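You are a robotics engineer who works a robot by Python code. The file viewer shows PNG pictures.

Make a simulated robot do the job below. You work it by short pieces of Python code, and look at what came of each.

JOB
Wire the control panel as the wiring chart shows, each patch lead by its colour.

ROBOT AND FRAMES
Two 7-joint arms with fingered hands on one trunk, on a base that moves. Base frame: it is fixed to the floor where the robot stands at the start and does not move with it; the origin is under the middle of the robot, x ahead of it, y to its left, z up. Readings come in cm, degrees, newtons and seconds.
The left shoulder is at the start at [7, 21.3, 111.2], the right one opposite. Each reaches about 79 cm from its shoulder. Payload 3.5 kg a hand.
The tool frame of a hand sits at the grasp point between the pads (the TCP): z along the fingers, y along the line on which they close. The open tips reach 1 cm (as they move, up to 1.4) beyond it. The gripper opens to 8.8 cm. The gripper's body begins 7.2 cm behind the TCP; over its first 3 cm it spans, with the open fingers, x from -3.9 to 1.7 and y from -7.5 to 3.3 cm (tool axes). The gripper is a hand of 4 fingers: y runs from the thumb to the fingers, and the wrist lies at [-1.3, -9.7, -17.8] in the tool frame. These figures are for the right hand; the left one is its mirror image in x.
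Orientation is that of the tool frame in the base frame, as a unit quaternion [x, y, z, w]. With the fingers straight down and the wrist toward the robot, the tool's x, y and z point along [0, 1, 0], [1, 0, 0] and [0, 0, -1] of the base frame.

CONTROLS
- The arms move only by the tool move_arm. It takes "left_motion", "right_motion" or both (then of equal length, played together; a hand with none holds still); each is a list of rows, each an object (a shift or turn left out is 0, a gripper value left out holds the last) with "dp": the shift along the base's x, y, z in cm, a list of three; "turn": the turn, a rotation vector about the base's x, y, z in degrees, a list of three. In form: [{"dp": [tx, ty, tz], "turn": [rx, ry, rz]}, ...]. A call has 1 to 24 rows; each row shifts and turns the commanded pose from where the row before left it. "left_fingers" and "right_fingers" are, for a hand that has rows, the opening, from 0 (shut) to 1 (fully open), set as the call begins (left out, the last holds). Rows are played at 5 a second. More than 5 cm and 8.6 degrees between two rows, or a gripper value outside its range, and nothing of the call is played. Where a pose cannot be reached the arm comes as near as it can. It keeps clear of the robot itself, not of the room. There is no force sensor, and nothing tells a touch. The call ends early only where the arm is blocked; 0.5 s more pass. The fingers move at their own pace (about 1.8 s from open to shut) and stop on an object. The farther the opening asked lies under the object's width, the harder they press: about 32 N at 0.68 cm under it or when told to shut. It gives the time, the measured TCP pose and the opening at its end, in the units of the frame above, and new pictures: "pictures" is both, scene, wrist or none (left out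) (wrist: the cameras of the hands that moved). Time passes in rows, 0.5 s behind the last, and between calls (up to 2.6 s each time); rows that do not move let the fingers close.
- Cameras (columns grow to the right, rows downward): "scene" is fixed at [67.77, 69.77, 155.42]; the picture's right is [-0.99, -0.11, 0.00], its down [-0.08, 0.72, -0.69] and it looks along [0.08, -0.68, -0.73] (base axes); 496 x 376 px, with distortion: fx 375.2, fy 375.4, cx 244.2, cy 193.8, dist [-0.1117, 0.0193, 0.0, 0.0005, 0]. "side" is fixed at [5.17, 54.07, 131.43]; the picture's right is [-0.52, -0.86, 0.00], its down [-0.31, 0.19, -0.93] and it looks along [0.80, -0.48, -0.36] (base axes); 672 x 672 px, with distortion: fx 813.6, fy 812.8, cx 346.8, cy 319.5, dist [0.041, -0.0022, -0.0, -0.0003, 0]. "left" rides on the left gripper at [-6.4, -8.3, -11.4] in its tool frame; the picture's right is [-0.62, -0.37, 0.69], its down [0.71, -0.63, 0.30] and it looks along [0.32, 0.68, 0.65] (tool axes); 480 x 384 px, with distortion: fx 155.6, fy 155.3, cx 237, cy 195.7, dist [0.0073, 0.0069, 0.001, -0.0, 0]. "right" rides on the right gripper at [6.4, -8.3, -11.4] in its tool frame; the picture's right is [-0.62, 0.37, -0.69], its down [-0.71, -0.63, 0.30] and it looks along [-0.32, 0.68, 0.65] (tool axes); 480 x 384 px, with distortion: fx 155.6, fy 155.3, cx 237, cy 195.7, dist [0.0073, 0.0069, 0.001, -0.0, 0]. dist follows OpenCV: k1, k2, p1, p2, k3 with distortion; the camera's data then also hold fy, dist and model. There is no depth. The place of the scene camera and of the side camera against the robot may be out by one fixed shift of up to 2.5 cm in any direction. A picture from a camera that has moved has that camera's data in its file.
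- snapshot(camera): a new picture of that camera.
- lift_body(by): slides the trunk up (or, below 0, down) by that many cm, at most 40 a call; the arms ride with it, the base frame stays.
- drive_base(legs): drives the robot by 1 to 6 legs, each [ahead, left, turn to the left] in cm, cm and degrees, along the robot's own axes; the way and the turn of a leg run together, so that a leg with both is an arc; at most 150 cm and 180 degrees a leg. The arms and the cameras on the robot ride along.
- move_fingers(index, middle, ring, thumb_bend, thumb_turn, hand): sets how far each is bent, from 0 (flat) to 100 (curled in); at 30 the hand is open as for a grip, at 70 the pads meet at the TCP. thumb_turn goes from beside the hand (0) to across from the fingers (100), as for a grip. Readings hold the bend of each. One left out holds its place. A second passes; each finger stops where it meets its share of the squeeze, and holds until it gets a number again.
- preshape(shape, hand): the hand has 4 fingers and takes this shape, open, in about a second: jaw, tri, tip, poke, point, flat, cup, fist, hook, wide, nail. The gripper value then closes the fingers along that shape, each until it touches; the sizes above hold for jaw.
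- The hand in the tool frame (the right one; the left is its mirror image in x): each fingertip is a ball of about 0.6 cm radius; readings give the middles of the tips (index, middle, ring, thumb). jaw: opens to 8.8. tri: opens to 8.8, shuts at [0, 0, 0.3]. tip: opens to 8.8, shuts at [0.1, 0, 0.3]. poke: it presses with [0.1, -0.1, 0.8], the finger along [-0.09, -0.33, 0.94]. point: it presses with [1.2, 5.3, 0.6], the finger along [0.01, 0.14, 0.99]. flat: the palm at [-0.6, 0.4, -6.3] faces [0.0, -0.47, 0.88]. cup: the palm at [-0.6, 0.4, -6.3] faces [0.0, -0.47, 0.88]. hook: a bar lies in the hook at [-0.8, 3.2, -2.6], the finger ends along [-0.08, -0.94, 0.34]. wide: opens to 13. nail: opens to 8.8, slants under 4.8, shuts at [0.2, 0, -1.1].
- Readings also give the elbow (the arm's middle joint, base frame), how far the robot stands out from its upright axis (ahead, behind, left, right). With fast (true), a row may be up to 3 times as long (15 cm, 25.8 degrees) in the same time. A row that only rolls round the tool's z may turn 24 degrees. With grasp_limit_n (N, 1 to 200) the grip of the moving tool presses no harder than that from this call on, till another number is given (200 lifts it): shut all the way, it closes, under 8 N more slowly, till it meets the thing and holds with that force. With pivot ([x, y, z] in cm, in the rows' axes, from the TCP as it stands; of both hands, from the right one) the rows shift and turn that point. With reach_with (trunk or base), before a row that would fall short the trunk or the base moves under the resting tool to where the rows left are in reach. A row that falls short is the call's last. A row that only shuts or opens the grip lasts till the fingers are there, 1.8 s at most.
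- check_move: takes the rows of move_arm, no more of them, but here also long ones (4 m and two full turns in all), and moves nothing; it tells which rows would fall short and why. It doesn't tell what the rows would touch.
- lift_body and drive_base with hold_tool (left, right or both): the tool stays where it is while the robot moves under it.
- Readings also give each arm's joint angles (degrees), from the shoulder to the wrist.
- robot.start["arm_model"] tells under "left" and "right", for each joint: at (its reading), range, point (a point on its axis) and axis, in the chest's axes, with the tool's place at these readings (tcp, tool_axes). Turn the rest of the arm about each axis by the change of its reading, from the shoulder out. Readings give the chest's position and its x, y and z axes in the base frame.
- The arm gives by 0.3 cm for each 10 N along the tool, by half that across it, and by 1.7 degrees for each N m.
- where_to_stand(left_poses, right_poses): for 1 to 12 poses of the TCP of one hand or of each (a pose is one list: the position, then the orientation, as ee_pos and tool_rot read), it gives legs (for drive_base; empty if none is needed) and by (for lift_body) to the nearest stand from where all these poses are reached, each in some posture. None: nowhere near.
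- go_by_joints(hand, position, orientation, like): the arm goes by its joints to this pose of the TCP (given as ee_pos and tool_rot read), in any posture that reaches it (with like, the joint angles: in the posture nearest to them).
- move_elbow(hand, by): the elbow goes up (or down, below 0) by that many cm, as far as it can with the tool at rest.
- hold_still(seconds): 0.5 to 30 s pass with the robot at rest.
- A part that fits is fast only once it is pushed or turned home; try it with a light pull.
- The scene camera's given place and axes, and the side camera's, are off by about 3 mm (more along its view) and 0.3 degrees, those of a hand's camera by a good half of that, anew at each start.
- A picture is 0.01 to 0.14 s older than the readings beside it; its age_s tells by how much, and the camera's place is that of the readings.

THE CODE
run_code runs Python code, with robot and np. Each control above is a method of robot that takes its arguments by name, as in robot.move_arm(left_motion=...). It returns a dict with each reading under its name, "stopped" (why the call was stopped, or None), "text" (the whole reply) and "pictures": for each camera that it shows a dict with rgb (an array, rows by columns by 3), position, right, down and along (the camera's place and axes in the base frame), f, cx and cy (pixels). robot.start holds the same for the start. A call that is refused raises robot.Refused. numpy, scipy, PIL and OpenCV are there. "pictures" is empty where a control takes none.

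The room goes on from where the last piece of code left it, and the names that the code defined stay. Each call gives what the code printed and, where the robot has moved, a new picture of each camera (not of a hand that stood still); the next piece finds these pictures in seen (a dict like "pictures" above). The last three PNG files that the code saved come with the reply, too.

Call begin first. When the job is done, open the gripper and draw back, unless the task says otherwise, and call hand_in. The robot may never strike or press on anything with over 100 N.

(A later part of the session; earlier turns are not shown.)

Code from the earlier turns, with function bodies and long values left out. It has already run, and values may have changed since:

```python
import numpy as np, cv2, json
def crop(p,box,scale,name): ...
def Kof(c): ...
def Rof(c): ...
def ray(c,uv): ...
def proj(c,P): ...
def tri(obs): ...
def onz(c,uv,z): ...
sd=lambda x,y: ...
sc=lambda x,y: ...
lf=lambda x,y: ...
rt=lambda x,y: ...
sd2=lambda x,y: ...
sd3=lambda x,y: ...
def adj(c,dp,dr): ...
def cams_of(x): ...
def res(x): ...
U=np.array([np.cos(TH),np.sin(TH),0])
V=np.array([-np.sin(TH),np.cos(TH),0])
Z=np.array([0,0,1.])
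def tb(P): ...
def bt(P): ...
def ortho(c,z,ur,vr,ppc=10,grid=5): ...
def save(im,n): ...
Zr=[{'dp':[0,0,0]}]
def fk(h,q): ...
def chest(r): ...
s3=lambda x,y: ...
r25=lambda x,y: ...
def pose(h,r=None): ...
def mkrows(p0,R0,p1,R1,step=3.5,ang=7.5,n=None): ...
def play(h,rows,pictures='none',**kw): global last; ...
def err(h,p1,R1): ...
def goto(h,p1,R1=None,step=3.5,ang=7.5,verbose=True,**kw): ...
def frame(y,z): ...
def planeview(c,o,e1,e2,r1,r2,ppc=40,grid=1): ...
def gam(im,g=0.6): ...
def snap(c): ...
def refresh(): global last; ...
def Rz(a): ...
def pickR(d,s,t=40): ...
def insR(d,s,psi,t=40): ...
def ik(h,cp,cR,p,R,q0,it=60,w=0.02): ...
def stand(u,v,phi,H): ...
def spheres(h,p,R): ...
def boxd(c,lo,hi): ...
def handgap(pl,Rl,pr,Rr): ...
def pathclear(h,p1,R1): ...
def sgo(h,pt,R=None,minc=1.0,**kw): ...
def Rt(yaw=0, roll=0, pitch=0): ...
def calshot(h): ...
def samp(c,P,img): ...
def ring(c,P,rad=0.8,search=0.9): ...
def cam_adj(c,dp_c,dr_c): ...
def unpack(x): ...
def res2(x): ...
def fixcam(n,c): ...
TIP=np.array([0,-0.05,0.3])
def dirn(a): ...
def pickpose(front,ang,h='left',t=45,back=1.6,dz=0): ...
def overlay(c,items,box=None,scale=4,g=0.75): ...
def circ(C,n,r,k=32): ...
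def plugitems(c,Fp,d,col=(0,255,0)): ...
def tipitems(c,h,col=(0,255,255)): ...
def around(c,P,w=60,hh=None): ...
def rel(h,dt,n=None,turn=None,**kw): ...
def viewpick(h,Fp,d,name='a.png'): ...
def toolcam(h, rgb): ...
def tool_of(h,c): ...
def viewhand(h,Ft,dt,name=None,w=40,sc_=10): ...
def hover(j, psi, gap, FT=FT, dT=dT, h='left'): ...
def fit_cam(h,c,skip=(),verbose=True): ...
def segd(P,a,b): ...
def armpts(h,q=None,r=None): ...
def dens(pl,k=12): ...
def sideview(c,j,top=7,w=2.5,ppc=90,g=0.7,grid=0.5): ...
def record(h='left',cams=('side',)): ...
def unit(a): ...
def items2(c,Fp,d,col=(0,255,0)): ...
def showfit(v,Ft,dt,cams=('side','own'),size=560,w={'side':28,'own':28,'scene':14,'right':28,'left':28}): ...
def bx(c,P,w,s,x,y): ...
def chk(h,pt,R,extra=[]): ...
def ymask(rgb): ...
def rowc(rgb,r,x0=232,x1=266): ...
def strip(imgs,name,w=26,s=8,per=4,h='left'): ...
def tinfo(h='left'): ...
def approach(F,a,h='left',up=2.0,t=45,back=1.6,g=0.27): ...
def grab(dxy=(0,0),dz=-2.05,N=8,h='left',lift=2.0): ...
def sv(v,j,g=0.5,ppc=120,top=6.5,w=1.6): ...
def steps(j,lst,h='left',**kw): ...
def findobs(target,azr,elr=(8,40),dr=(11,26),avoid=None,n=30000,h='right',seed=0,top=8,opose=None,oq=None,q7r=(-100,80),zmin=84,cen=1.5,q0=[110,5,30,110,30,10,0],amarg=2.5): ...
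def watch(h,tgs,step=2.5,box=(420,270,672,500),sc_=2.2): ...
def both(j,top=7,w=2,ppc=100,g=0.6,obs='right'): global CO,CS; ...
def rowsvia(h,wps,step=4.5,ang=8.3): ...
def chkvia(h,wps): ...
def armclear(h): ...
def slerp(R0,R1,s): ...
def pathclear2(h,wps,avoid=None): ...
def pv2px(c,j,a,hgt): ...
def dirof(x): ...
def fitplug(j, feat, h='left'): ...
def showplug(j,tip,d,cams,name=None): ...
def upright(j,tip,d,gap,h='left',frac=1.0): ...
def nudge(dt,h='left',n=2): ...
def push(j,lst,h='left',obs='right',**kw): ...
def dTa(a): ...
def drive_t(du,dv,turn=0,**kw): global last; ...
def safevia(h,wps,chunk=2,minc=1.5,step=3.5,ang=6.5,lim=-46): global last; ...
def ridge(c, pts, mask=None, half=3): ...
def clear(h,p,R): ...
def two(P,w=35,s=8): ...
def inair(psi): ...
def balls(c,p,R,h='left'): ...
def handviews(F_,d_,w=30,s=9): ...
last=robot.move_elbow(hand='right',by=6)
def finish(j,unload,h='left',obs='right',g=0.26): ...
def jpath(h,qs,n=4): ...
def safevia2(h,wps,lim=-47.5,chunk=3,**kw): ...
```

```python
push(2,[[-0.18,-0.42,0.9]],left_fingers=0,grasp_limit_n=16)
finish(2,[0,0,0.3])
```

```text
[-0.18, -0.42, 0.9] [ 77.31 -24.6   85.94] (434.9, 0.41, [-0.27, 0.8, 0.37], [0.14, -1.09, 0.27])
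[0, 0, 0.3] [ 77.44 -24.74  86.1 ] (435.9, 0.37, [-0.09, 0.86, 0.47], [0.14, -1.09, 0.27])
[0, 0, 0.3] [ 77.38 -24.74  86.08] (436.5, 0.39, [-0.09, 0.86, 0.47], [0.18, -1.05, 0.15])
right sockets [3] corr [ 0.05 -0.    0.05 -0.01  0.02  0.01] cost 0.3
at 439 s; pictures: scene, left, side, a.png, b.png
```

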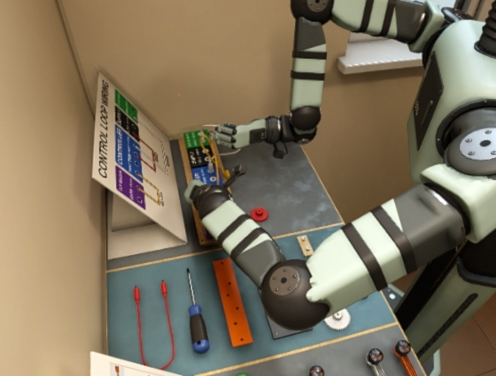

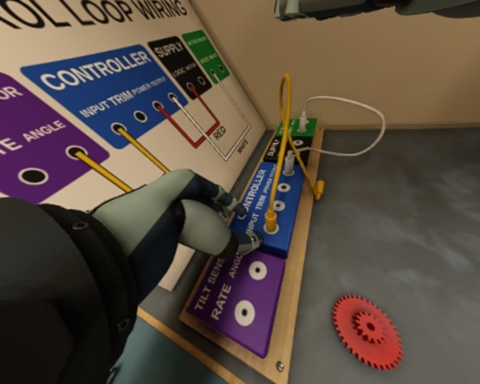

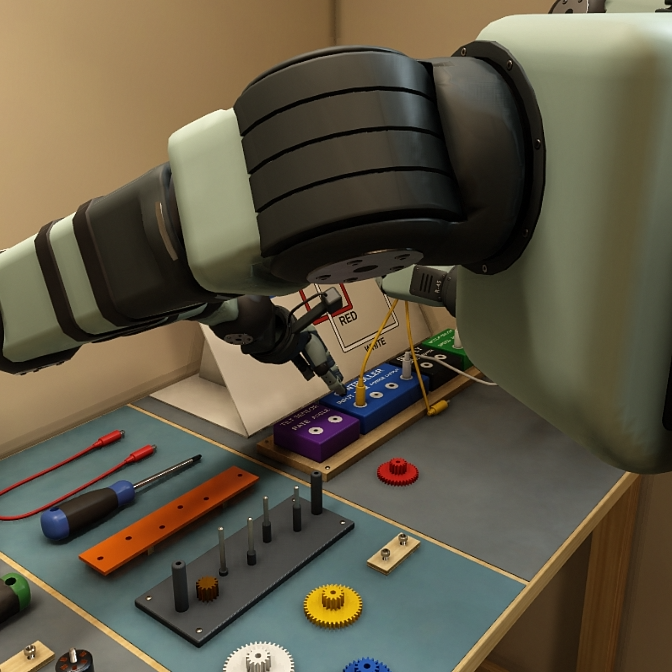

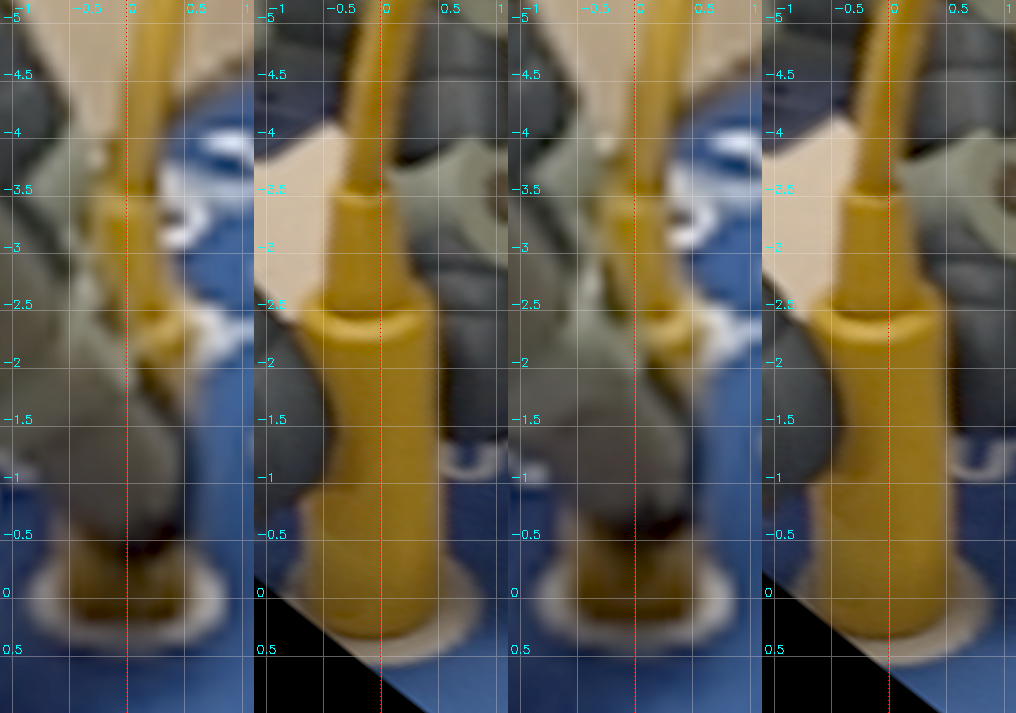

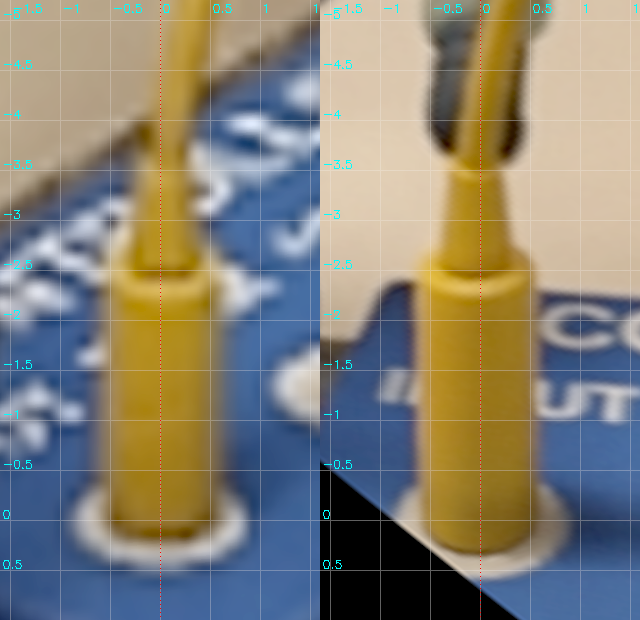

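```python
nudge([1,4,3],n=3);refresh()
cl=fit_cam('left',snap('left'),skip=(2,5,8));cd=fixcam('side',snap('side'));cs=fixcam('scene',snap('scene'))
Pc=bt([74,-33,87])
save(np.hstack([overlay(cl,[],around(cl,Pc,75),4),overlay(cd,[],around(cd,Pc,75),4)]),'a.png')
def rB(psi,a=45):
    # right hand, camera side low; psi=0: y=+v, hand leans to the front
    y=Rz(psi)@V;return frame(y,np.cross(y,Z)*np.sin(np.radians(a))-Z*np.cos(np.radians(a)))
for psi in(0,-20,-40):
  for a in (35,45):
    R=rB(psi,a);p=bt([73.3,-34.5,85.3])-R@TIP
    q,e,m,ps=ik('right',*chest(last),p,R,last['right_joint angles']);print(psi,a,tb(R[:,2]),q.round(),round(e,3),round(m),tb(ps[3]).round(),{k:v[0] for k,v in clear('right',p,R).items()})
```

```text
left sockets [0, 1] corr [-0.    0.01  0.06  0.    0.    0.01] cost 0.4
0 35 [ 0.57 -0.   -0.82] [  49.  -23. -104.   74.   53.  113.   59.] 0.425 0 [ 50. -24. 105.] {'table': 4.6, 'panel': 1.5, 'wall': 8.7, 'back': 33.5, 'chart': 13.9, 'posts': 23.0}
0 45 [ 0.71  0.   -0.71] [ 53. -23. -89.  80.  56. 114.  46.] 0.584 0 [ 51. -25. 106.] {'table': 4.6, 'panel': 1.5, 'wall': 8.7, 'back': 33.9, 'chart': 13.9, 'posts': 23.0}
-20 35 [ 0.54 -0.2  -0.82] [  46.  -23. -102.   99.   52.  106.   65.] 1.171 0 [ 49. -24. 104.] {'table': 4.6, 'panel': 1.2, 'wall': 12.4, 'back': 32.7, 'chart': 13.5, 'posts': 22.2}
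-20 45 [ 0.66 -0.24 -0.71] [ 60. -23. -69.  89.  84. 106.  72.] 0.831 0 [ 52. -25. 108.] {'table': 4.6, 'panel': 1.2, 'wall': 13.3, 'back': 33.4, 'chart': 13.5, 'posts': 21.7}
-40 35 [ 0.44 -0.37 -0.82] [  18.  -23. -147.   93.   63.   71.  120.] 0.093 0 [ 41. -18.  97.] {'table': 4.6, 'panel': 1.0, 'wall': 16.9, 'back': 32.0, 'chart': 13.2, 'posts': 21.4}
-40 45 [ 0.54 -0.45 -0.71] [ 65. -23. -54. 118.  84.  84.  75.] 1.649 0 [ 53. -25. 109.] {'table': 4.6, 'panel': 1.0, 'wall': 18.5, 'back': 32.6, 'chart': 13.2, 'posts': 20.6}
at 441 s; pictures: scene, left, side, a.png
```

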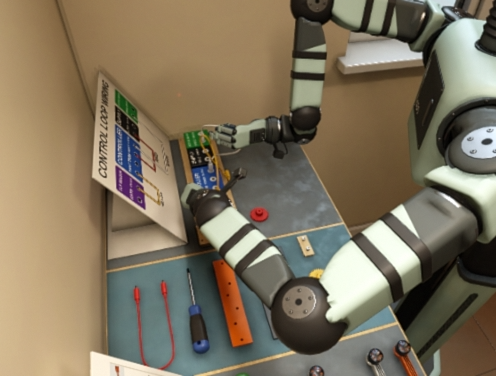

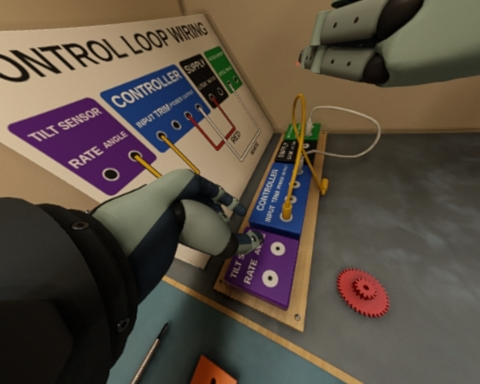

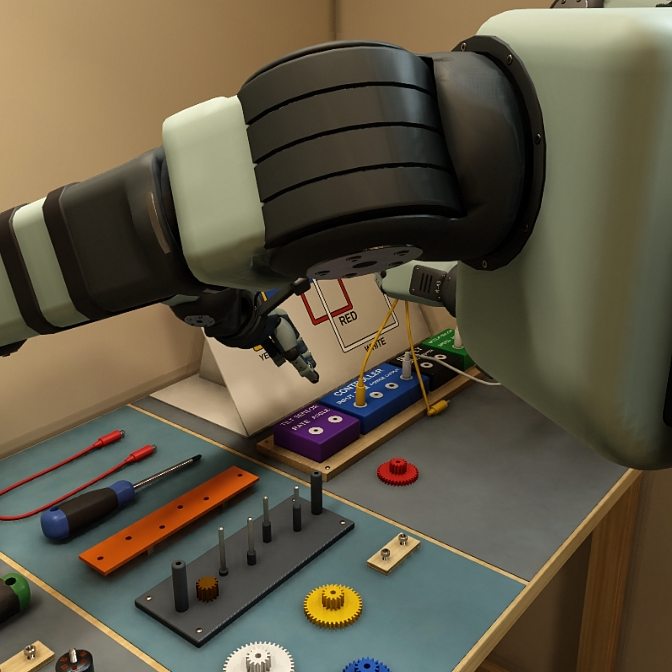

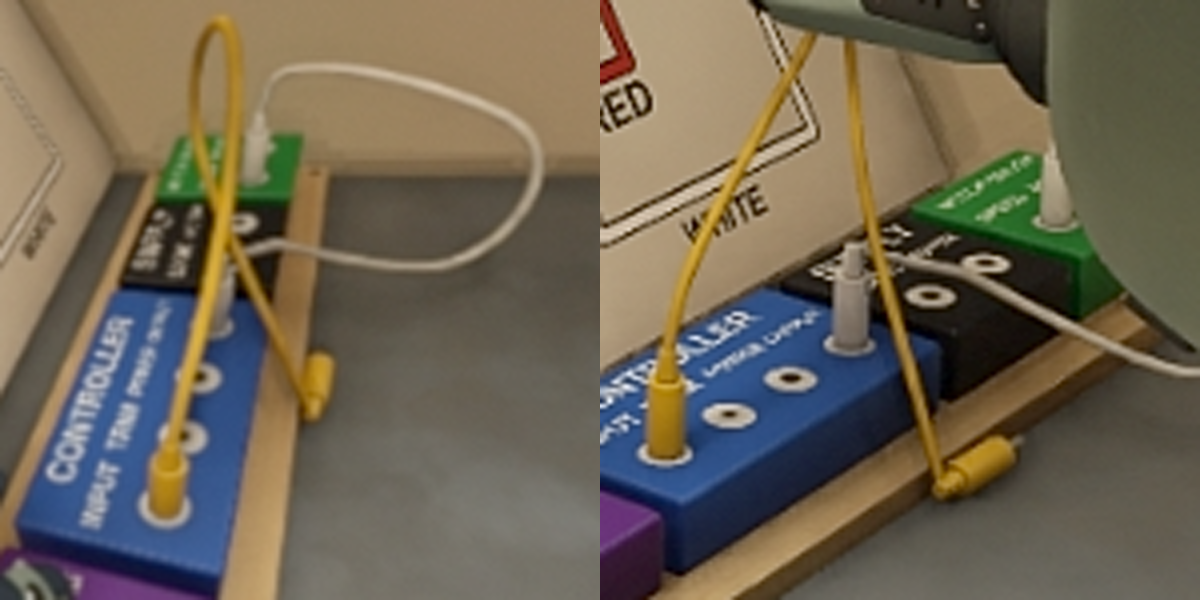

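```python
def curve3(c1,p1,c2,p2):
    # for each pixel of p1, nearest ray of the dense polyline p2
    P2=dens(p2,30);R2=[ray(c2,u) for u in P2];out=[]
    for u in p1:
        o,d=ray(c1,u);e=[abs((o2-o)@unit(np.cross(d,d2))) for o2,d2 in R2];k=int(np.argmin(e))
        P,r=tri([(c1,u),(c2,P2[k])]);out.append(np.r_[tb(P),r[0]])
    return np.array(out)
s_=[bx(cd,Pc,75,4,*p) for p in[(343,487),(330,450),(310,385),(290,315),(272,240),(258,170),(253,100),(249,42)]]
l_=[bx(cl,Pc,75,4,*p) for p in[(313,416),(290,365),(262,305),(238,252),(215,195),(200,150),(196,105),(200,55),(212,25),(222,19)]]
YL=curve3(cd,s_,cl,l_);print(YL,np.cumsum(np.linalg.norm(np.diff(YL[:,:3],axis=0),axis=1)))
s_=[bx(cd,Pc,75,4,*p) for p in[(255,247),(310,260),(365,272),(420,303),(480,338),(540,367),(590,372)]]
l_=[bx(cl,Pc,75,4,*p) for p in[(225,262),(250,250),(275,245),(330,255),(400,266),(450,262),(500,235),(535,185)]]
print(curve3(cd,s_,cl,l_))
rng=np.random.default_rng(0)
def ikm(h,p,R,n=12,seed=0):
    rng=np.random.default_rng(seed);out=[]
    for i in range(n):
        q0=np.array([90,15,30,90,0,0,0])+rng.uniform(-1,1,7)*[30,15,40,30,60,90,140]
        q,e,m,ps=ik(h,*chest(last),p,R,q0,it=50)
        if e<0.01 and m>3: out.append((m,q,tb(ps[3])))
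    out.sort(key=lambda a:-a[0]);return out
for psi in(20,0,-20,-40):
    R=rB(psi,45);o=ikm('right',bt([73.7,-34.6,83]),R);print(psi,[(round(a[0]),a[1].round(),a[2].round()) for a in o[:2]])
```

```text
[[ 72.59 -33.69  80.54   0.01]
 [ 73.13 -33.65  81.73   0.01]
 [ 74.19 -33.95  83.65   0.  ]
 [ 75.37 -34.43  85.66   0.  ]
 [ 76.64 -35.15  87.75   0.01]
 [ 77.81 -35.96  89.71   0.01]
 [ 78.71 -36.89  91.7    0.  ]
 [ 78.84 -36.73  93.78   0.  ]] [ 1.31  3.52  5.9   8.45 10.87 13.25 15.33]
[[ 76.88 -34.51  87.66   0.  ]
 [ 76.32 -37.03  86.49   0.  ]
 [ 74.35 -37.34  86.48   0.  ]
 [ 75.41 -42.85  83.1    0.  ]
 [ 75.64 -47.69  79.93   0.  ]
 [ 75.51 -52.17  77.12   0.  ]
 [ 68.68 -42.87  82.43   0.  ]]
20 [(25, array([ 66.,  24.,  94.,  41.,  59., -45., 133.]), array([ 45., -42., 112.])), (25, array([ 66.,  24.,  94.,  41.,  59., -45., 133.]), array([ 45., -42., 112.]))]
0 [(27, array([  89.,   12.,   -0.,   68.,  -57.,  -10., -130.]), array([ 49., -41., 120.])), (26, array([  89.,   12.,   -0.,   68.,  -58.,  -10., -130.]), array([ 49., -41., 120.]))]
-20 [(31, array([  94.,    8.,   -1.,   84.,  -51.,   15., -126.]), array([ 50., -39., 122.])), (31, array([  94.,    8.,   -1.,   84.,  -51.,   15., -125.]), array([ 50., -39., 122.]))]
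-40 [(30, array([  97.,    7.,    6.,   95.,  -37.,   36., -115.]), array([ 51., -38., 124.])), (29, array([  97.,    6.,    6.,   95.,  -37.,   36., -115.]), array([ 51., -38., 124.]))]
at 441 s; pictures: none, as the robot has not moved
```

```python
PY=np.array([75.05,-34.3,85.1]);RY=rB(-20,45);pY=tb(bt(PY)-RY@TIP);hdY=tb(unit(RY[:,2]*[1,1,0]))
WL=dens([(77.3,-34.9,84),(77.3,-34.9,87.4),(76.3,-37.5,86.5),(74.4,-39,86),(70,-41.5,84),(66,-45,83),(64,-50,85),(67,-53,88),(76,-49,90),(77.3,-48.3,87),(77.3,-48.3,84)],5)
LEAD=np.vstack([dens(np.vstack([YL[2:,:3],[(78,-34,95.5),(77,-29,94),(77.2,-25.5,90),(77.3,-24.7,84)]]),4),WL])
wps=[([69,-31,99],slerp(pose('right')[1],RY,0.5)),(pY-hdY*4.5+[0,0,4],RY),(pY-hdY*3.5+[0,0,0.5],RY)]
print(pathclear2('right',wps,LEAD),pathclear2('right',wps+[(pY,RY)],WL));tx=chkvia('right',wps+[(pY,RY)]);print(tx)
if tx.startswith('every'):
    play('right',Zr,right_fingers=0.22);safevia2('right',wps,minc=1.0);refresh()
    cr=fit_cam('right',snap('right'),skip=(2,5,8));cl=fit_cam('left',snap('left'),skip=(2,5,8));cd=fixcam('side',snap('side'))
    save(np.hstack([overlay(c,[(bt(YL[:,:3]),(255,0,255)),(bt(PY),(0,255,0))],around(c,bt(PY),50),5) for c in(cr,cl,cd)]),'a.png');print(tb(tool_of('right',cr)[0]),wps[-1][0])
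```

```text
{'table': 4.9, 'panel': 2.6, 'wall': 14.7, 'back': 30.2, 'chart': 15.0, 'posts': 18.3, 'other': 9.7, 'lead': 2.8} {'table': 4.4, 'panel': 0.6, 'wall': 13.5, 'back': 30.2, 'chart': 11.9, 'posts': 18.3, 'other': 9.7, 'lead': 1.9}
right hand would fall short: row 2, 3, 4, 5, 6 (row 2: the arm would meet the robot's body; short by 0.9 cm and 3.0 degrees; another posture of the ar
at 441 s; pictures: scene, side
```

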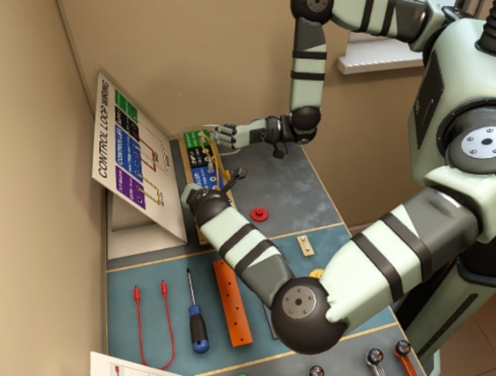

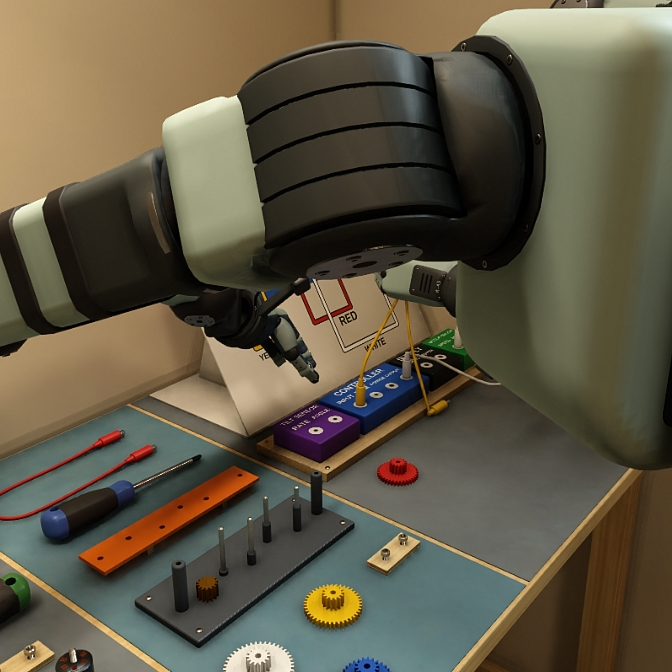

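```python
qs=[94,8,-1,84,-51,15,-126]
pre=(pY-hdY*6+[0,0,9],RY);qpre=ik('right',*chest(last),bt(pre[0]),RY,qs)[0]
wj=jpath('right',[qpre],8)
print(pathclear2('right',wj,LEAD));print(robot.check_move(right_motion=rowsvia('right',wj+wps[1:]+[(pY,RY)],12,20))['text'][:900])
```

```text
[107.  -5.  24. 112.  41.  88. -61.] [ 74.5 -34.5  97.7] elbow [ 53.8 -31.8 128.9]
[108.  -3.  21. 113.  28.  78. -71.] [ 73.  -37.4  94.7] elbow [ 53.1 -33.1 129.7]
[110.  -0.  17. 113.  15.  68. -82.] [ 71.4 -38.8  92. ] elbow [ 52.3 -34.4 130.5]
[112.   2.  13. 113.   3.  57. -92.] [ 70.2 -38.9  90.1] elbow [ 51.3 -35.7 131.3]
[ 113.    5.    9.  114.  -10.   47. -103.] [ 69.5 -37.9  89.2] elbow [ 50.3 -36.9 132. ]
[ 115.    8.    6.  114.  -23.   37. -113.] [ 69.2 -36.2  89.5] elbow [ 49.2 -38.  132.7]
[ 117.   10.    2.  114.  -36.   26. -124.] [ 69.2 -34.2  91.2] elbow [ 48.1 -39.1 133.4]
[ 118.   13.   -2.  115.  -48.   16. -134.] [ 69.2 -32.1  94.3] elbow [ 46.8 -40.1 134. ]
{'table': 8.1, 'panel': 5.9, 'wall': 15.5, 'back': 30.2, 'chart': 17.5, 'posts': 18.3, 'other': 9.7, 'lead': 2.3}
every row is in reach
right fingertips at the last pose, as now bent (base frame): [[82.3, -4.4, 84.9], [79.9, -5.9, 88.6], [80.4, -6.2, 90.0], [82.3, -7.0, 85.1]]
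at 441 s; pictures: scene, side
```

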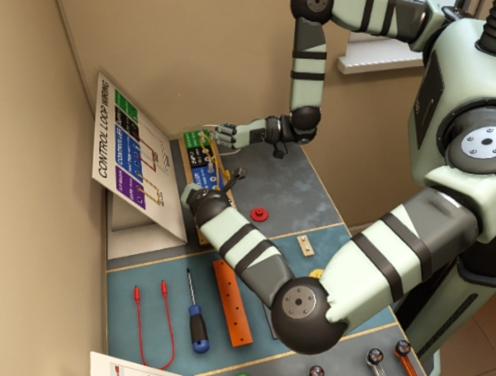

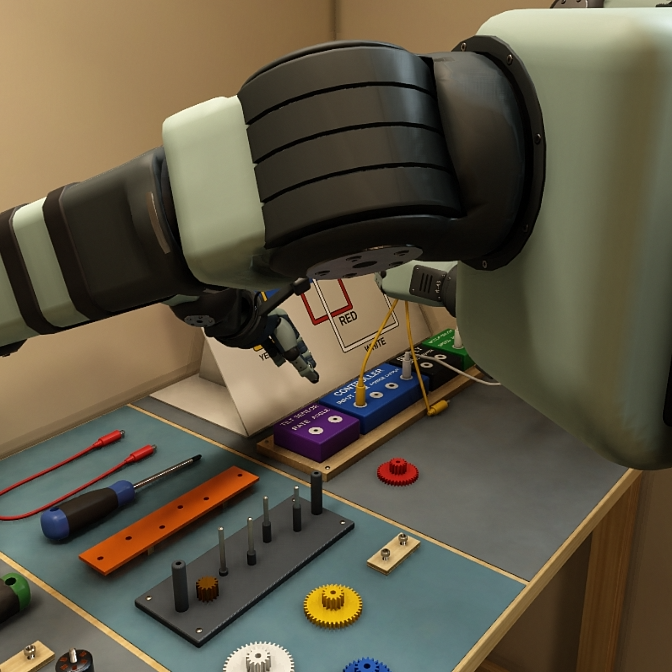

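```python
wj2=[(p+np.array([-0.8,0,1.0])*(i<7),R) for i,(p,R) in enumerate(wj)]
print(pathclear2('right',wj2+wps[1:],LEAD))
play('right',Zr,right_fingers=0.22);safevia2('right',wj2+wps[1:],minc=1.0,chunk=4);refresh()
cr=fit_cam('right',snap('right'),skip=(2,5,8));cl=fit_cam('left',snap('left'),skip=(2,5,8));cd=fixcam('side',snap('side'))
save(np.hstack([overlay(c,[(bt(YL[:,:3]),(255,0,255)),(bt(PY),(0,255,0))],around(c,bt(PY),50),5) for c in(cr,cl,cd)]),'a.png');print(tb(tool_of('right',cr)[0]),wps[-1][0])
```

```text
{'table': 4.9, 'panel': 2.6, 'wall': 14.7, 'back': 30.2, 'chart': 15.0, 'posts': 18.3, 'other': 9.7, 'lead': 2.8}
right at [ 73.56 -34.35  98.64] err [ 0.19 -0.12  0.01] [ 0.01 -0.29  0.12] [105.1, 0.1, 31.7, 115.2, 55.2, 91.0, -56.0] elbow [ 52.77 -34.46 128.18] worst -34.5
right at [ 72.35 -37.59  95.55] err [-0.18  0.21  0.12] [-0.2   0.31  0.14] [107.7, -5.0, 24.1, 114.0, 52.4, 78.6, -49.3] elbow [ 53.41 -32.01 129.62] worst -32.0
right at [ 70.55 -38.69  93.14] err [ 0.09 -0.13 -0.1 ] [ 0.    0.07 -0.16] [114.4, -16.1, 10.4, 116.7, 31.2, 65.9, -50.4] elbow [ 54.29 -27.11 131.81] worst -27.1
right at [ 69.55 -38.97  91.24] err [-0.13  0.06 -0.14] [-0.13  0.06  0.18] [117.0, -18.8, -0.1, 117.2, 2.8, 57.8, -66.4] elbow [ 54.02 -25.99 132.71] worst -26.0
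right at [ 68.61 -37.99  90.02] err [0.04 0.06 0.15] [ 0.29 -0.41 -0.15] [117.3, -14.2, -5.3, 117.0, -19.5, 49.7, -86.7] elbow [ 53.1  -28.48 133.53] worst -28.5
right at [ 68.42 -36.11  90.5 ] err [-0.07 -0.12 -0.02] [-0.2   0.04  0.05] [117.7, -8.1, -8.2, 116.9, -36.5, 40.6, -103.8] elbow [ 52.32 -31.54 133.88] worst -31.5
right at [ 68.33 -34.23  92.28] err [ 0.04  0.05 -0.09] [0.11 0.24 0.03] [118.3, -3.8, -11.5, 117.0, -51.1, 31.0, -118.0] elbow [ 51.23 -33.62 134.36] worst -33.6
right at [ 69.3  -32.08  94.31] err [-0.07 -0.05  0.  ] [-0.11  0.23  0.2 ] [117.0, 0.8, -12.6, 113.9, -62.3, 20.9, -129.3] elbow [ 50.31 -35.85 133.56] worst -35.8
right at [ 70.8  -32.56  89.18] err [-0.16 -0.08  0.13] [-0.32 -0.35 -0.42] [107.5, 1.5, -10.9, 103.6, -60.3, 21.2, -127.4] elbow [ 51.43 -36.43 129.36] worst -36.4
right at [ 71.24 -33.16  86.01] err [ 0.33  0.17 -0.2 ] [ 0.31 -0.09  0.16] [101.1, 1.9, -9.7, 96.7, -58.8, 22.5, -126.5] elbow [ 51.72 -37.12 125.94] worst -37.1
no sockets
left sockets [0, 1] corr [-0.11 -0.01  0.04  0.01 -0.04  0.01] cost 0.9
[ 71.3  -33.04  85.8 ] [ 71.58 -32.98  85.81]
at 452 s; pictures: scene, right, side, a.png
```

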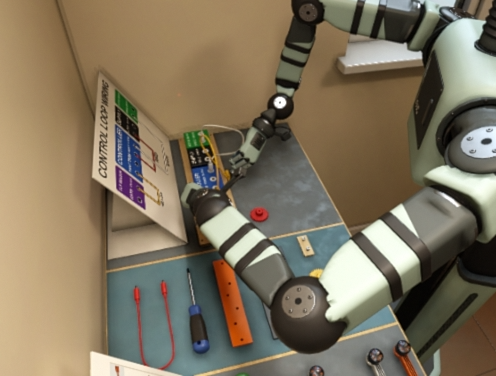

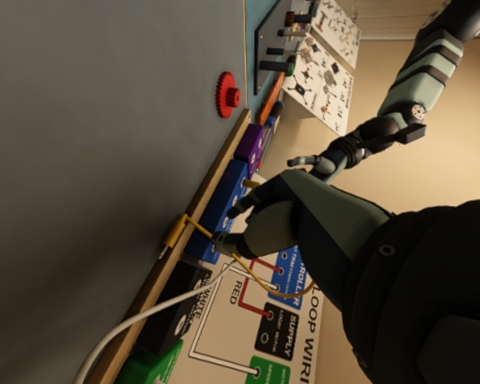

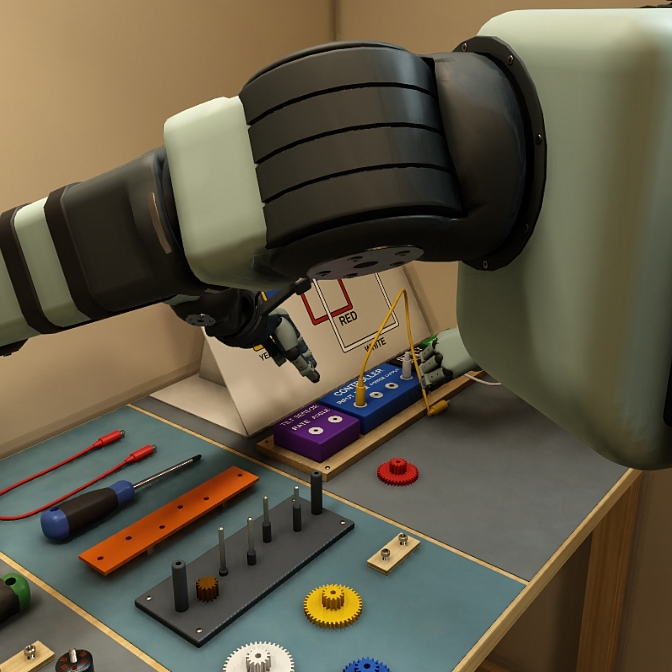

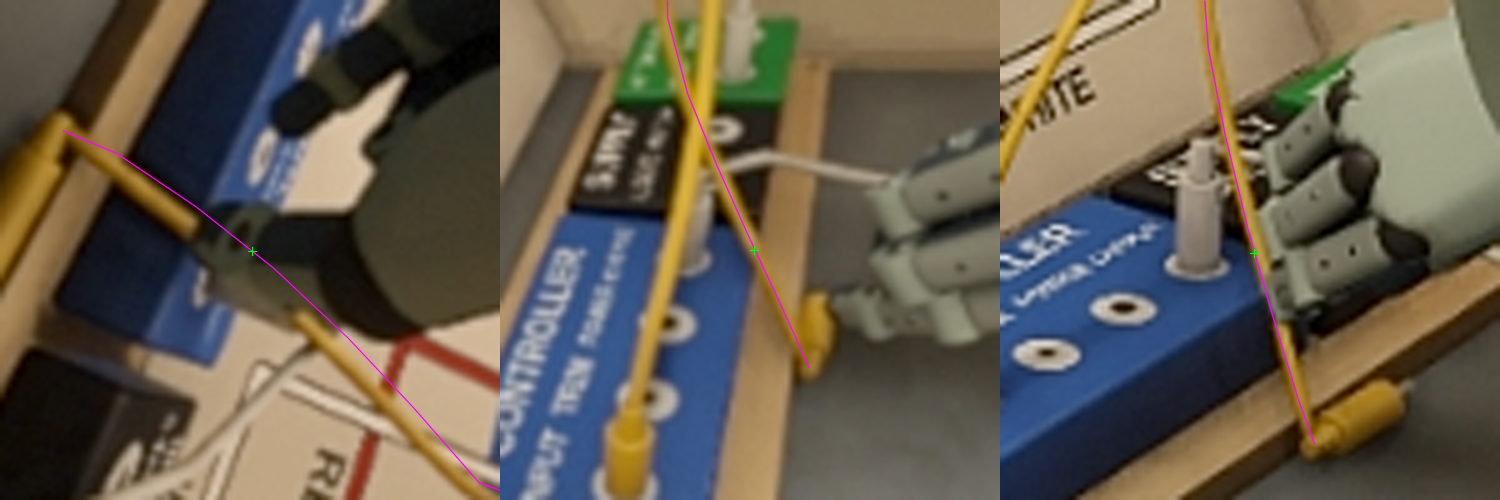

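```python
r_=[bx(cr,bt(PY),50,5,*p) for p in[(65,130),(130,180),(195,228),(250,274),(300,320),(380,395),(470,490)]]
l_=[bx(cl,bt(PY),50,5,*p) for p in[(290,325),(270,285),(250,243),(230,198),(212,160)]]
s_=[bx(cd,bt(PY),50,5,*p) for p in[(295,390),(280,335),(260,260),(245,200),(230,140)]]
A=curve3(cl,l_,cr,r_);B=curve3(cd,s_,cr,r_);print(A,B)
PY=np.array([np.mean([np.interp(85.05,C[:,2],C[:,k]) for C in(A,B)]) for k in range(3)]);print(PY)
pY=tb(bt(PY)-RY@(TIP+[0,0,0.05]));e=pY-tb(tool_of('right',cr)[0]);print(e,clear('right',bt(pY),RY))
nudge(e,'right',n=4);refresh()
def three(P,w=(25,25,25),s=10,cams=('right','left','side')):
    return np.hstack([overlay(c,[(bt(P),(0,255,0))],around(c,bt(P),k),250//k,g=.6) for c,k in zip([fixcam(n,snap(n)) for n in cams],w)])
save(three(PY),'a.png')
```

```text
[[ 73.48 -34.03  82.17   0.01]
 [ 74.36 -34.34  83.6    0.01]
 [ 75.22 -34.72  85.01   0.01]
 [ 76.07 -35.18  86.44   0.  ]
 [ 76.8  -35.57  87.59   0.  ]] [[ 73.39 -33.93  81.75   0.01]
 [ 74.1  -34.21  83.03   0.01]
 [ 75.08 -34.64  84.76   0.01]
 [ 75.89 -35.07  86.11   0.01]
 [ 76.73 -35.52  87.45   0.02]]
[ 75.25 -34.73  85.05]
[ 3.73 -1.56 -0.5 ] {'table': (4.4, 0), 'panel': (0.6, 0), 'wall': (13.1, 16), 'back': (31.4, 11), 'chart': (11.7, 0), 'posts': (21.9, 7)}
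at 454 s; pictures: scene, right, side, a.png
```

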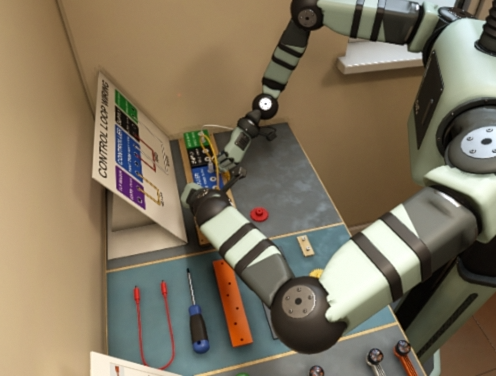

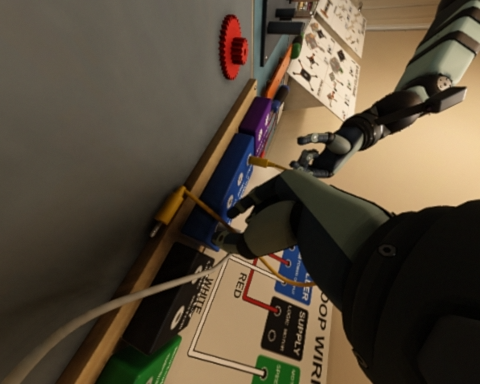

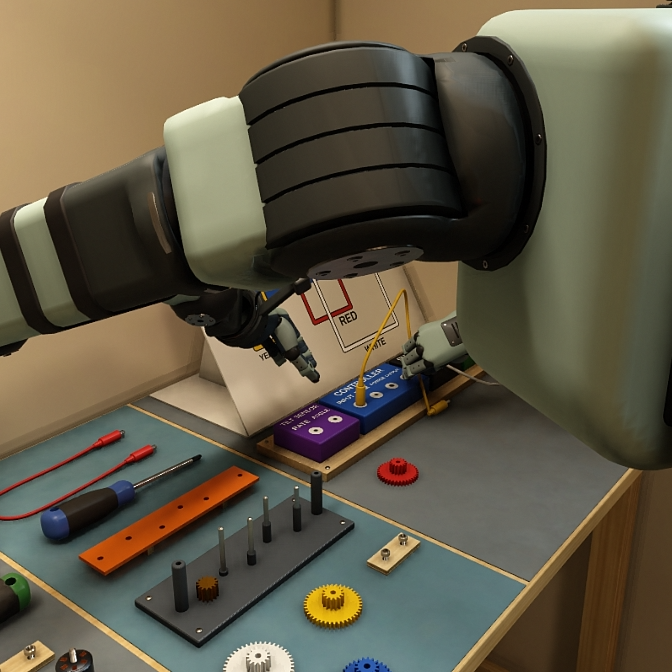

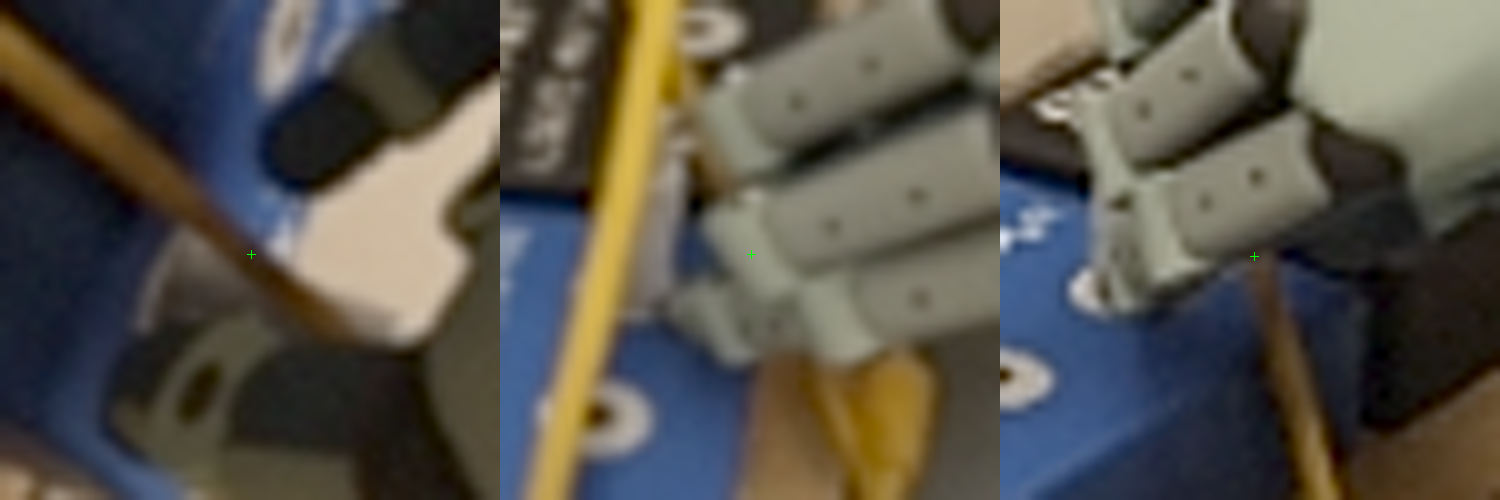

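```python
nudge(tb(RY[:,2])*0.07,'right',n=1)
play('right',Zr*10,right_fingers=0,grasp_limit_n=6);print(tinfo('right'));i0=three(PY)
nudge([-2,0.7,2.5],'right',n=4);print(tinfo('right'));i1=three(PY+[-2,0.7,2.5],w=(50,50,50))
save(np.vstack([i0,i1]),'a.png')
```

```text
(457.2, 0.02, [0.12, 0.37, 0.32], [0.03, -0.44, 0.4])
(458.4, 0.02, [0.12, 0.37, 0.32], [0.03, -0.44, 0.4])
at 459 s; pictures: scene, right, side, a.png
```

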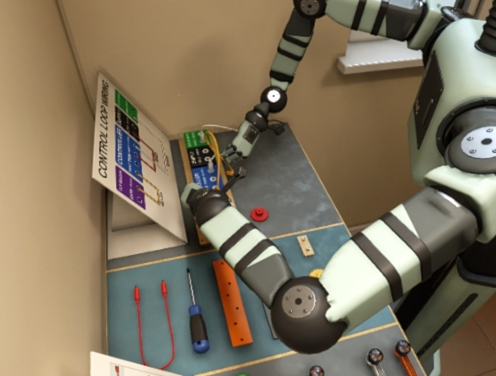

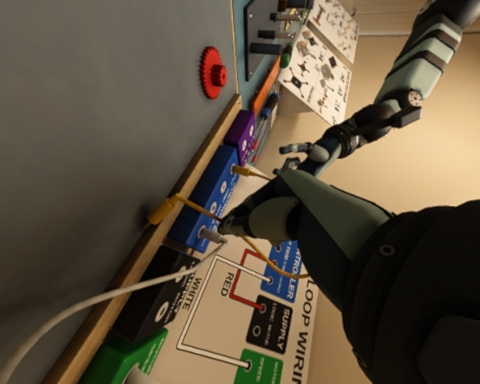

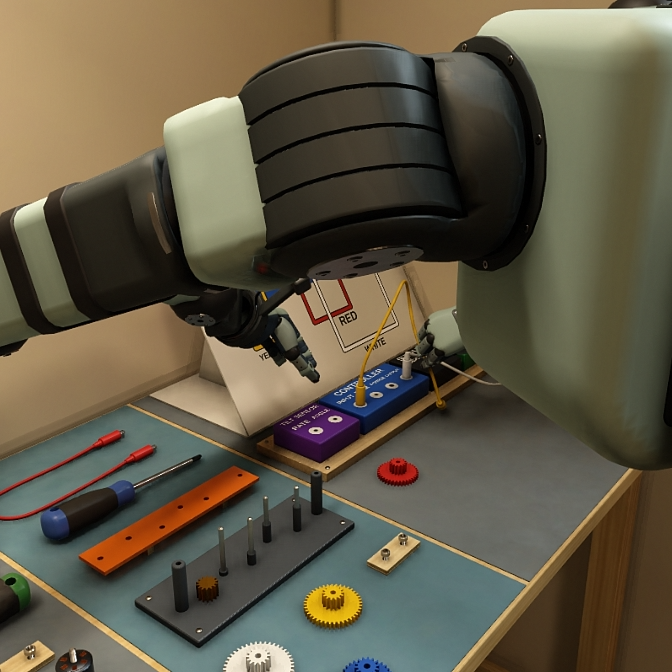

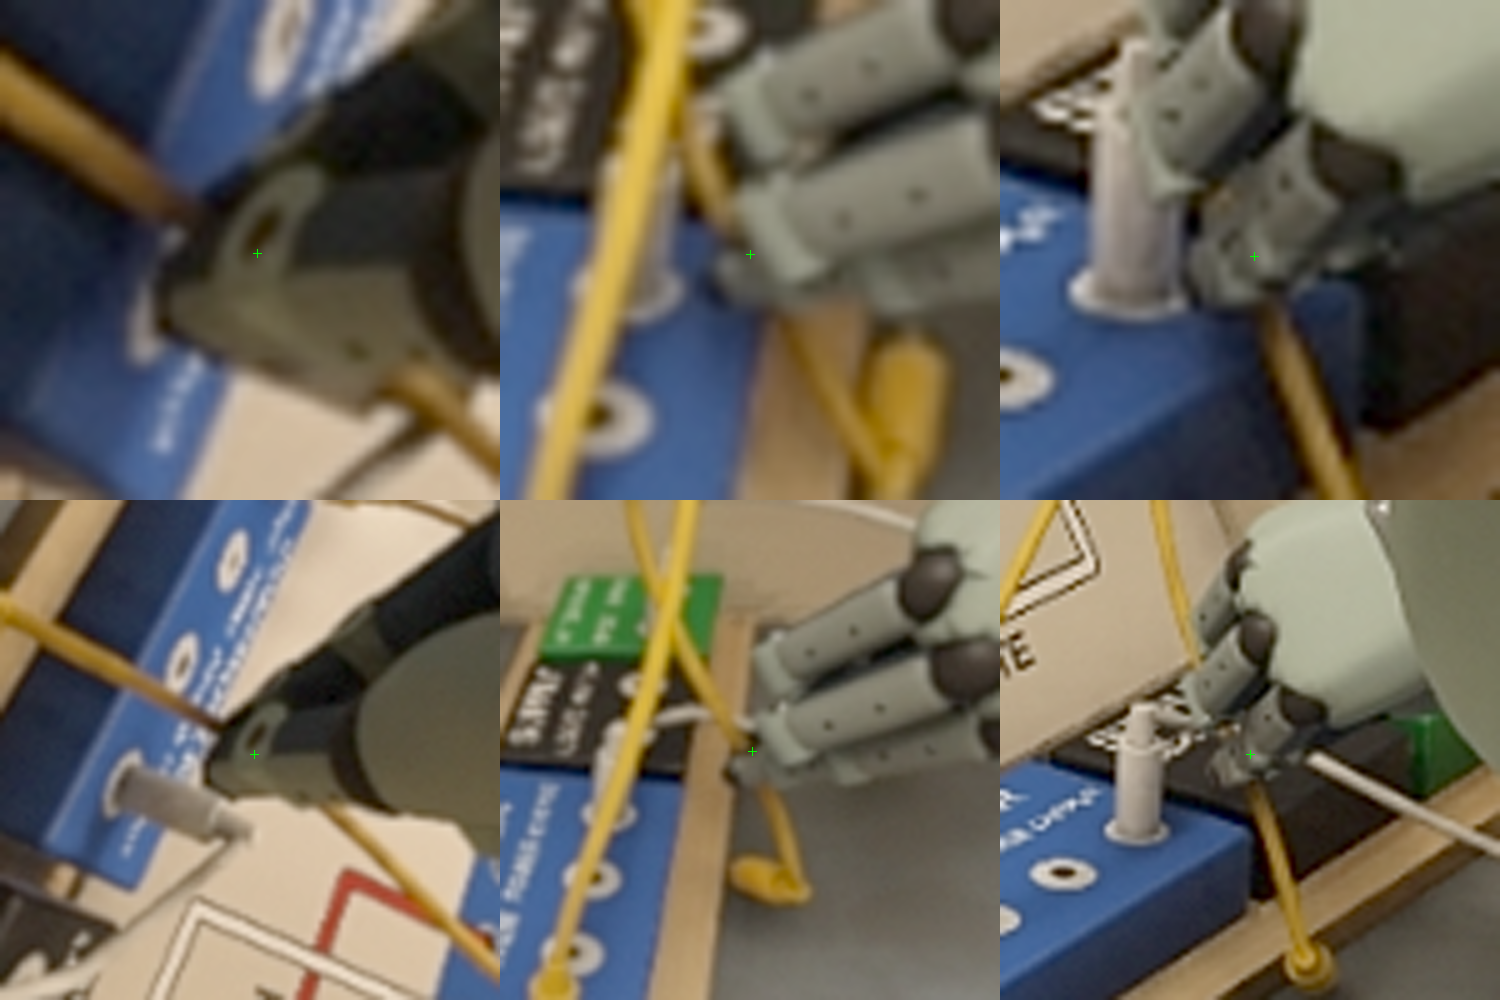

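```python
d_=dTa(37);F_=TIP+1.8*d_
ph,Rh=hover(1,30,2.0,F_,d_);hd=tb(Rz(30)@(-U))
print(ph,clear('left',bt(ph),Rh),clear('left',bt(ph-hd*4.5),Rh))
lw=[(ph-hd*4.5+[0,2,1.5],Rh)];print(pathclear2('left',lw),chkvia('left',lw+[(ph,Rh)]))
sgo('left',*lw[0],left_fingers=0.3)
wps=[([70.5,-32.5,94],rB(-15,52)),([70.5,-25,96.5],rB(-5,60))]
fin=([76.5,-20,96.5],rB(0,62))
print(pathclear2('right',wps+[fin]));tx=chkvia('right',wps+[fin]);print(tx)
if tx.startswith('every'):
    safevia2('right',wps,minc=1.0,chunk=4,step=1.5,ang=5);last=robot.hold_still(seconds=2);print(tinfo('right'))
```

```text
[ 77.43 -19.68  89.32] {'table': (8.4, 0), 'panel': (4.6, 0), 'wall': (35.3, 6), 'back': (20.4, 16), 'chart': (7.9, 12), 'posts': (10.2, 2)} {'table': (8.4, 0), 'panel': (4.6, 0), 'wall': (37.6, 6), 'back': (16.6, 16), 'chart': (4.5, 12), 'posts': (10.3, 2)}
{'table': 9.5, 'panel': 5.6, 'wall': 36.7, 'back': 16.6, 'chart': 5.3, 'posts': 9.9, 'other': 12.3} every row is in reach
left at [ 81.22 -15.46  90.7 ] err [0.11 0.02 0.12] [ 0.12  0.09 -0.1 ] q [65.2, 47.1, 100.0, 85.8, 38.5, -13.5, -73.2] elbow [ 74.58  23.26 114.1 ] gap 2.58
{'table': 6.8, 'panel': 3.1, 'wall': 13.9, 'back': 30.4, 'chart': 14.5, 'posts': 14.5, 'other': 6.6}
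every row is in reach
right at [ 70.6  -32.58  94.1 ] err [-0.1   0.08 -0.1 ] [-0.25  0.08  0.17] [112.5, 3.1, -13.1, 109.1, -68.2, 19.8, -138.8] elbow [ 50.17 -37.03 131.71] worst -37.1
right at [ 70.35 -24.89  96.56] err [ 0.15 -0.11 -0.06] [0.39 0.04 0.06] [112.9, 2.2, -5.5, 116.2, -70.2, 20.2, -155.9] elbow [ 50.56 -36.41 131.93] worst -36.7
(466.3, 0.02, [0.12, 0.37, 0.32], [0.03, -0.44, 0.4])
at 466 s; pictures: scene, right, left, side
```

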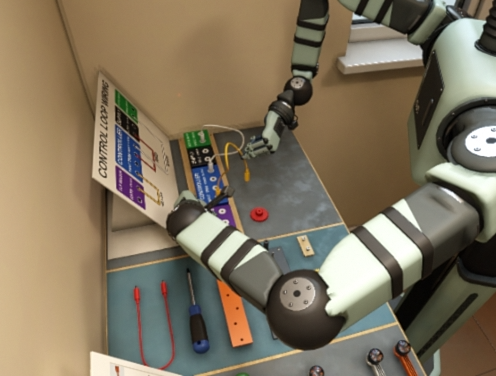

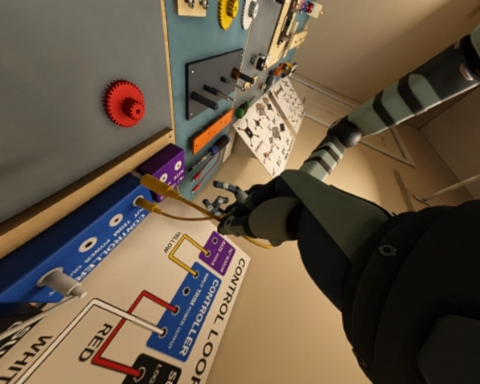

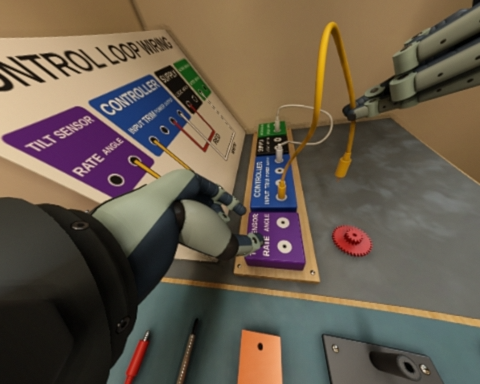

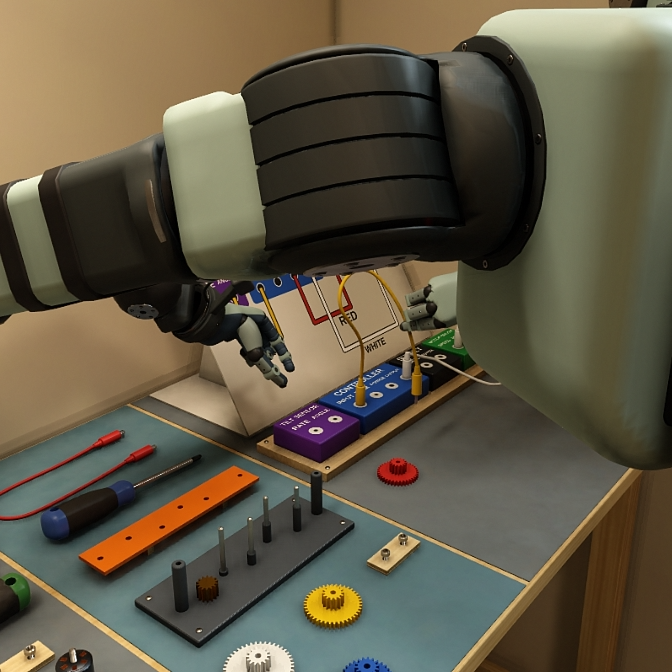

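```python
fin=([75.5,-20.3,96.2],rB(-8,60))
print(pathclear2('right',[fin]),chkvia('right',[fin]))
safevia2('right',[fin],minc=1.0,chunk=6,step=1.2,ang=5);last=robot.hold_still(seconds=2.5)
cr=fit_cam('right',snap('right'),skip=(2,5,8));cl=fit_cam('left',snap('left'),skip=(2,5,8));cd=fixcam('side',snap('side'))
Pc=bt([75.5,-20,88.5])
save(np.hstack([overlay(c,[],around(c,Pc,w),270//w,g=.65) for c,w in((cr,45),(cl,45),(cd,45))]),'a.png')
```

```text
{'table': 14.2, 'panel': 11.6, 'wall': 19.6, 'back': 31.2, 'chart': 17.0, 'posts': 14.3, 'other': 7.1} every row is in reach
right at [ 75.39 -20.38  96.12] err [0.11 0.08 0.08] [-0.21  0.21 -0.23] [112.9, -6.0, 3.1, 109.7, -60.4, 29.8, -142.9] elbow [ 52.71 -32.29 131.69] worst -32.3
right sockets [0, 3] corr [-0.09  0.    0.01 -0.02 -0.02  0.01] cost 0.5
left sockets [0, 1, 7] corr [-0.12 -0.03  0.06  0.03 -0.02  0.04] cost 1.4
at 472 s; pictures: scene, right, side, a.png
```

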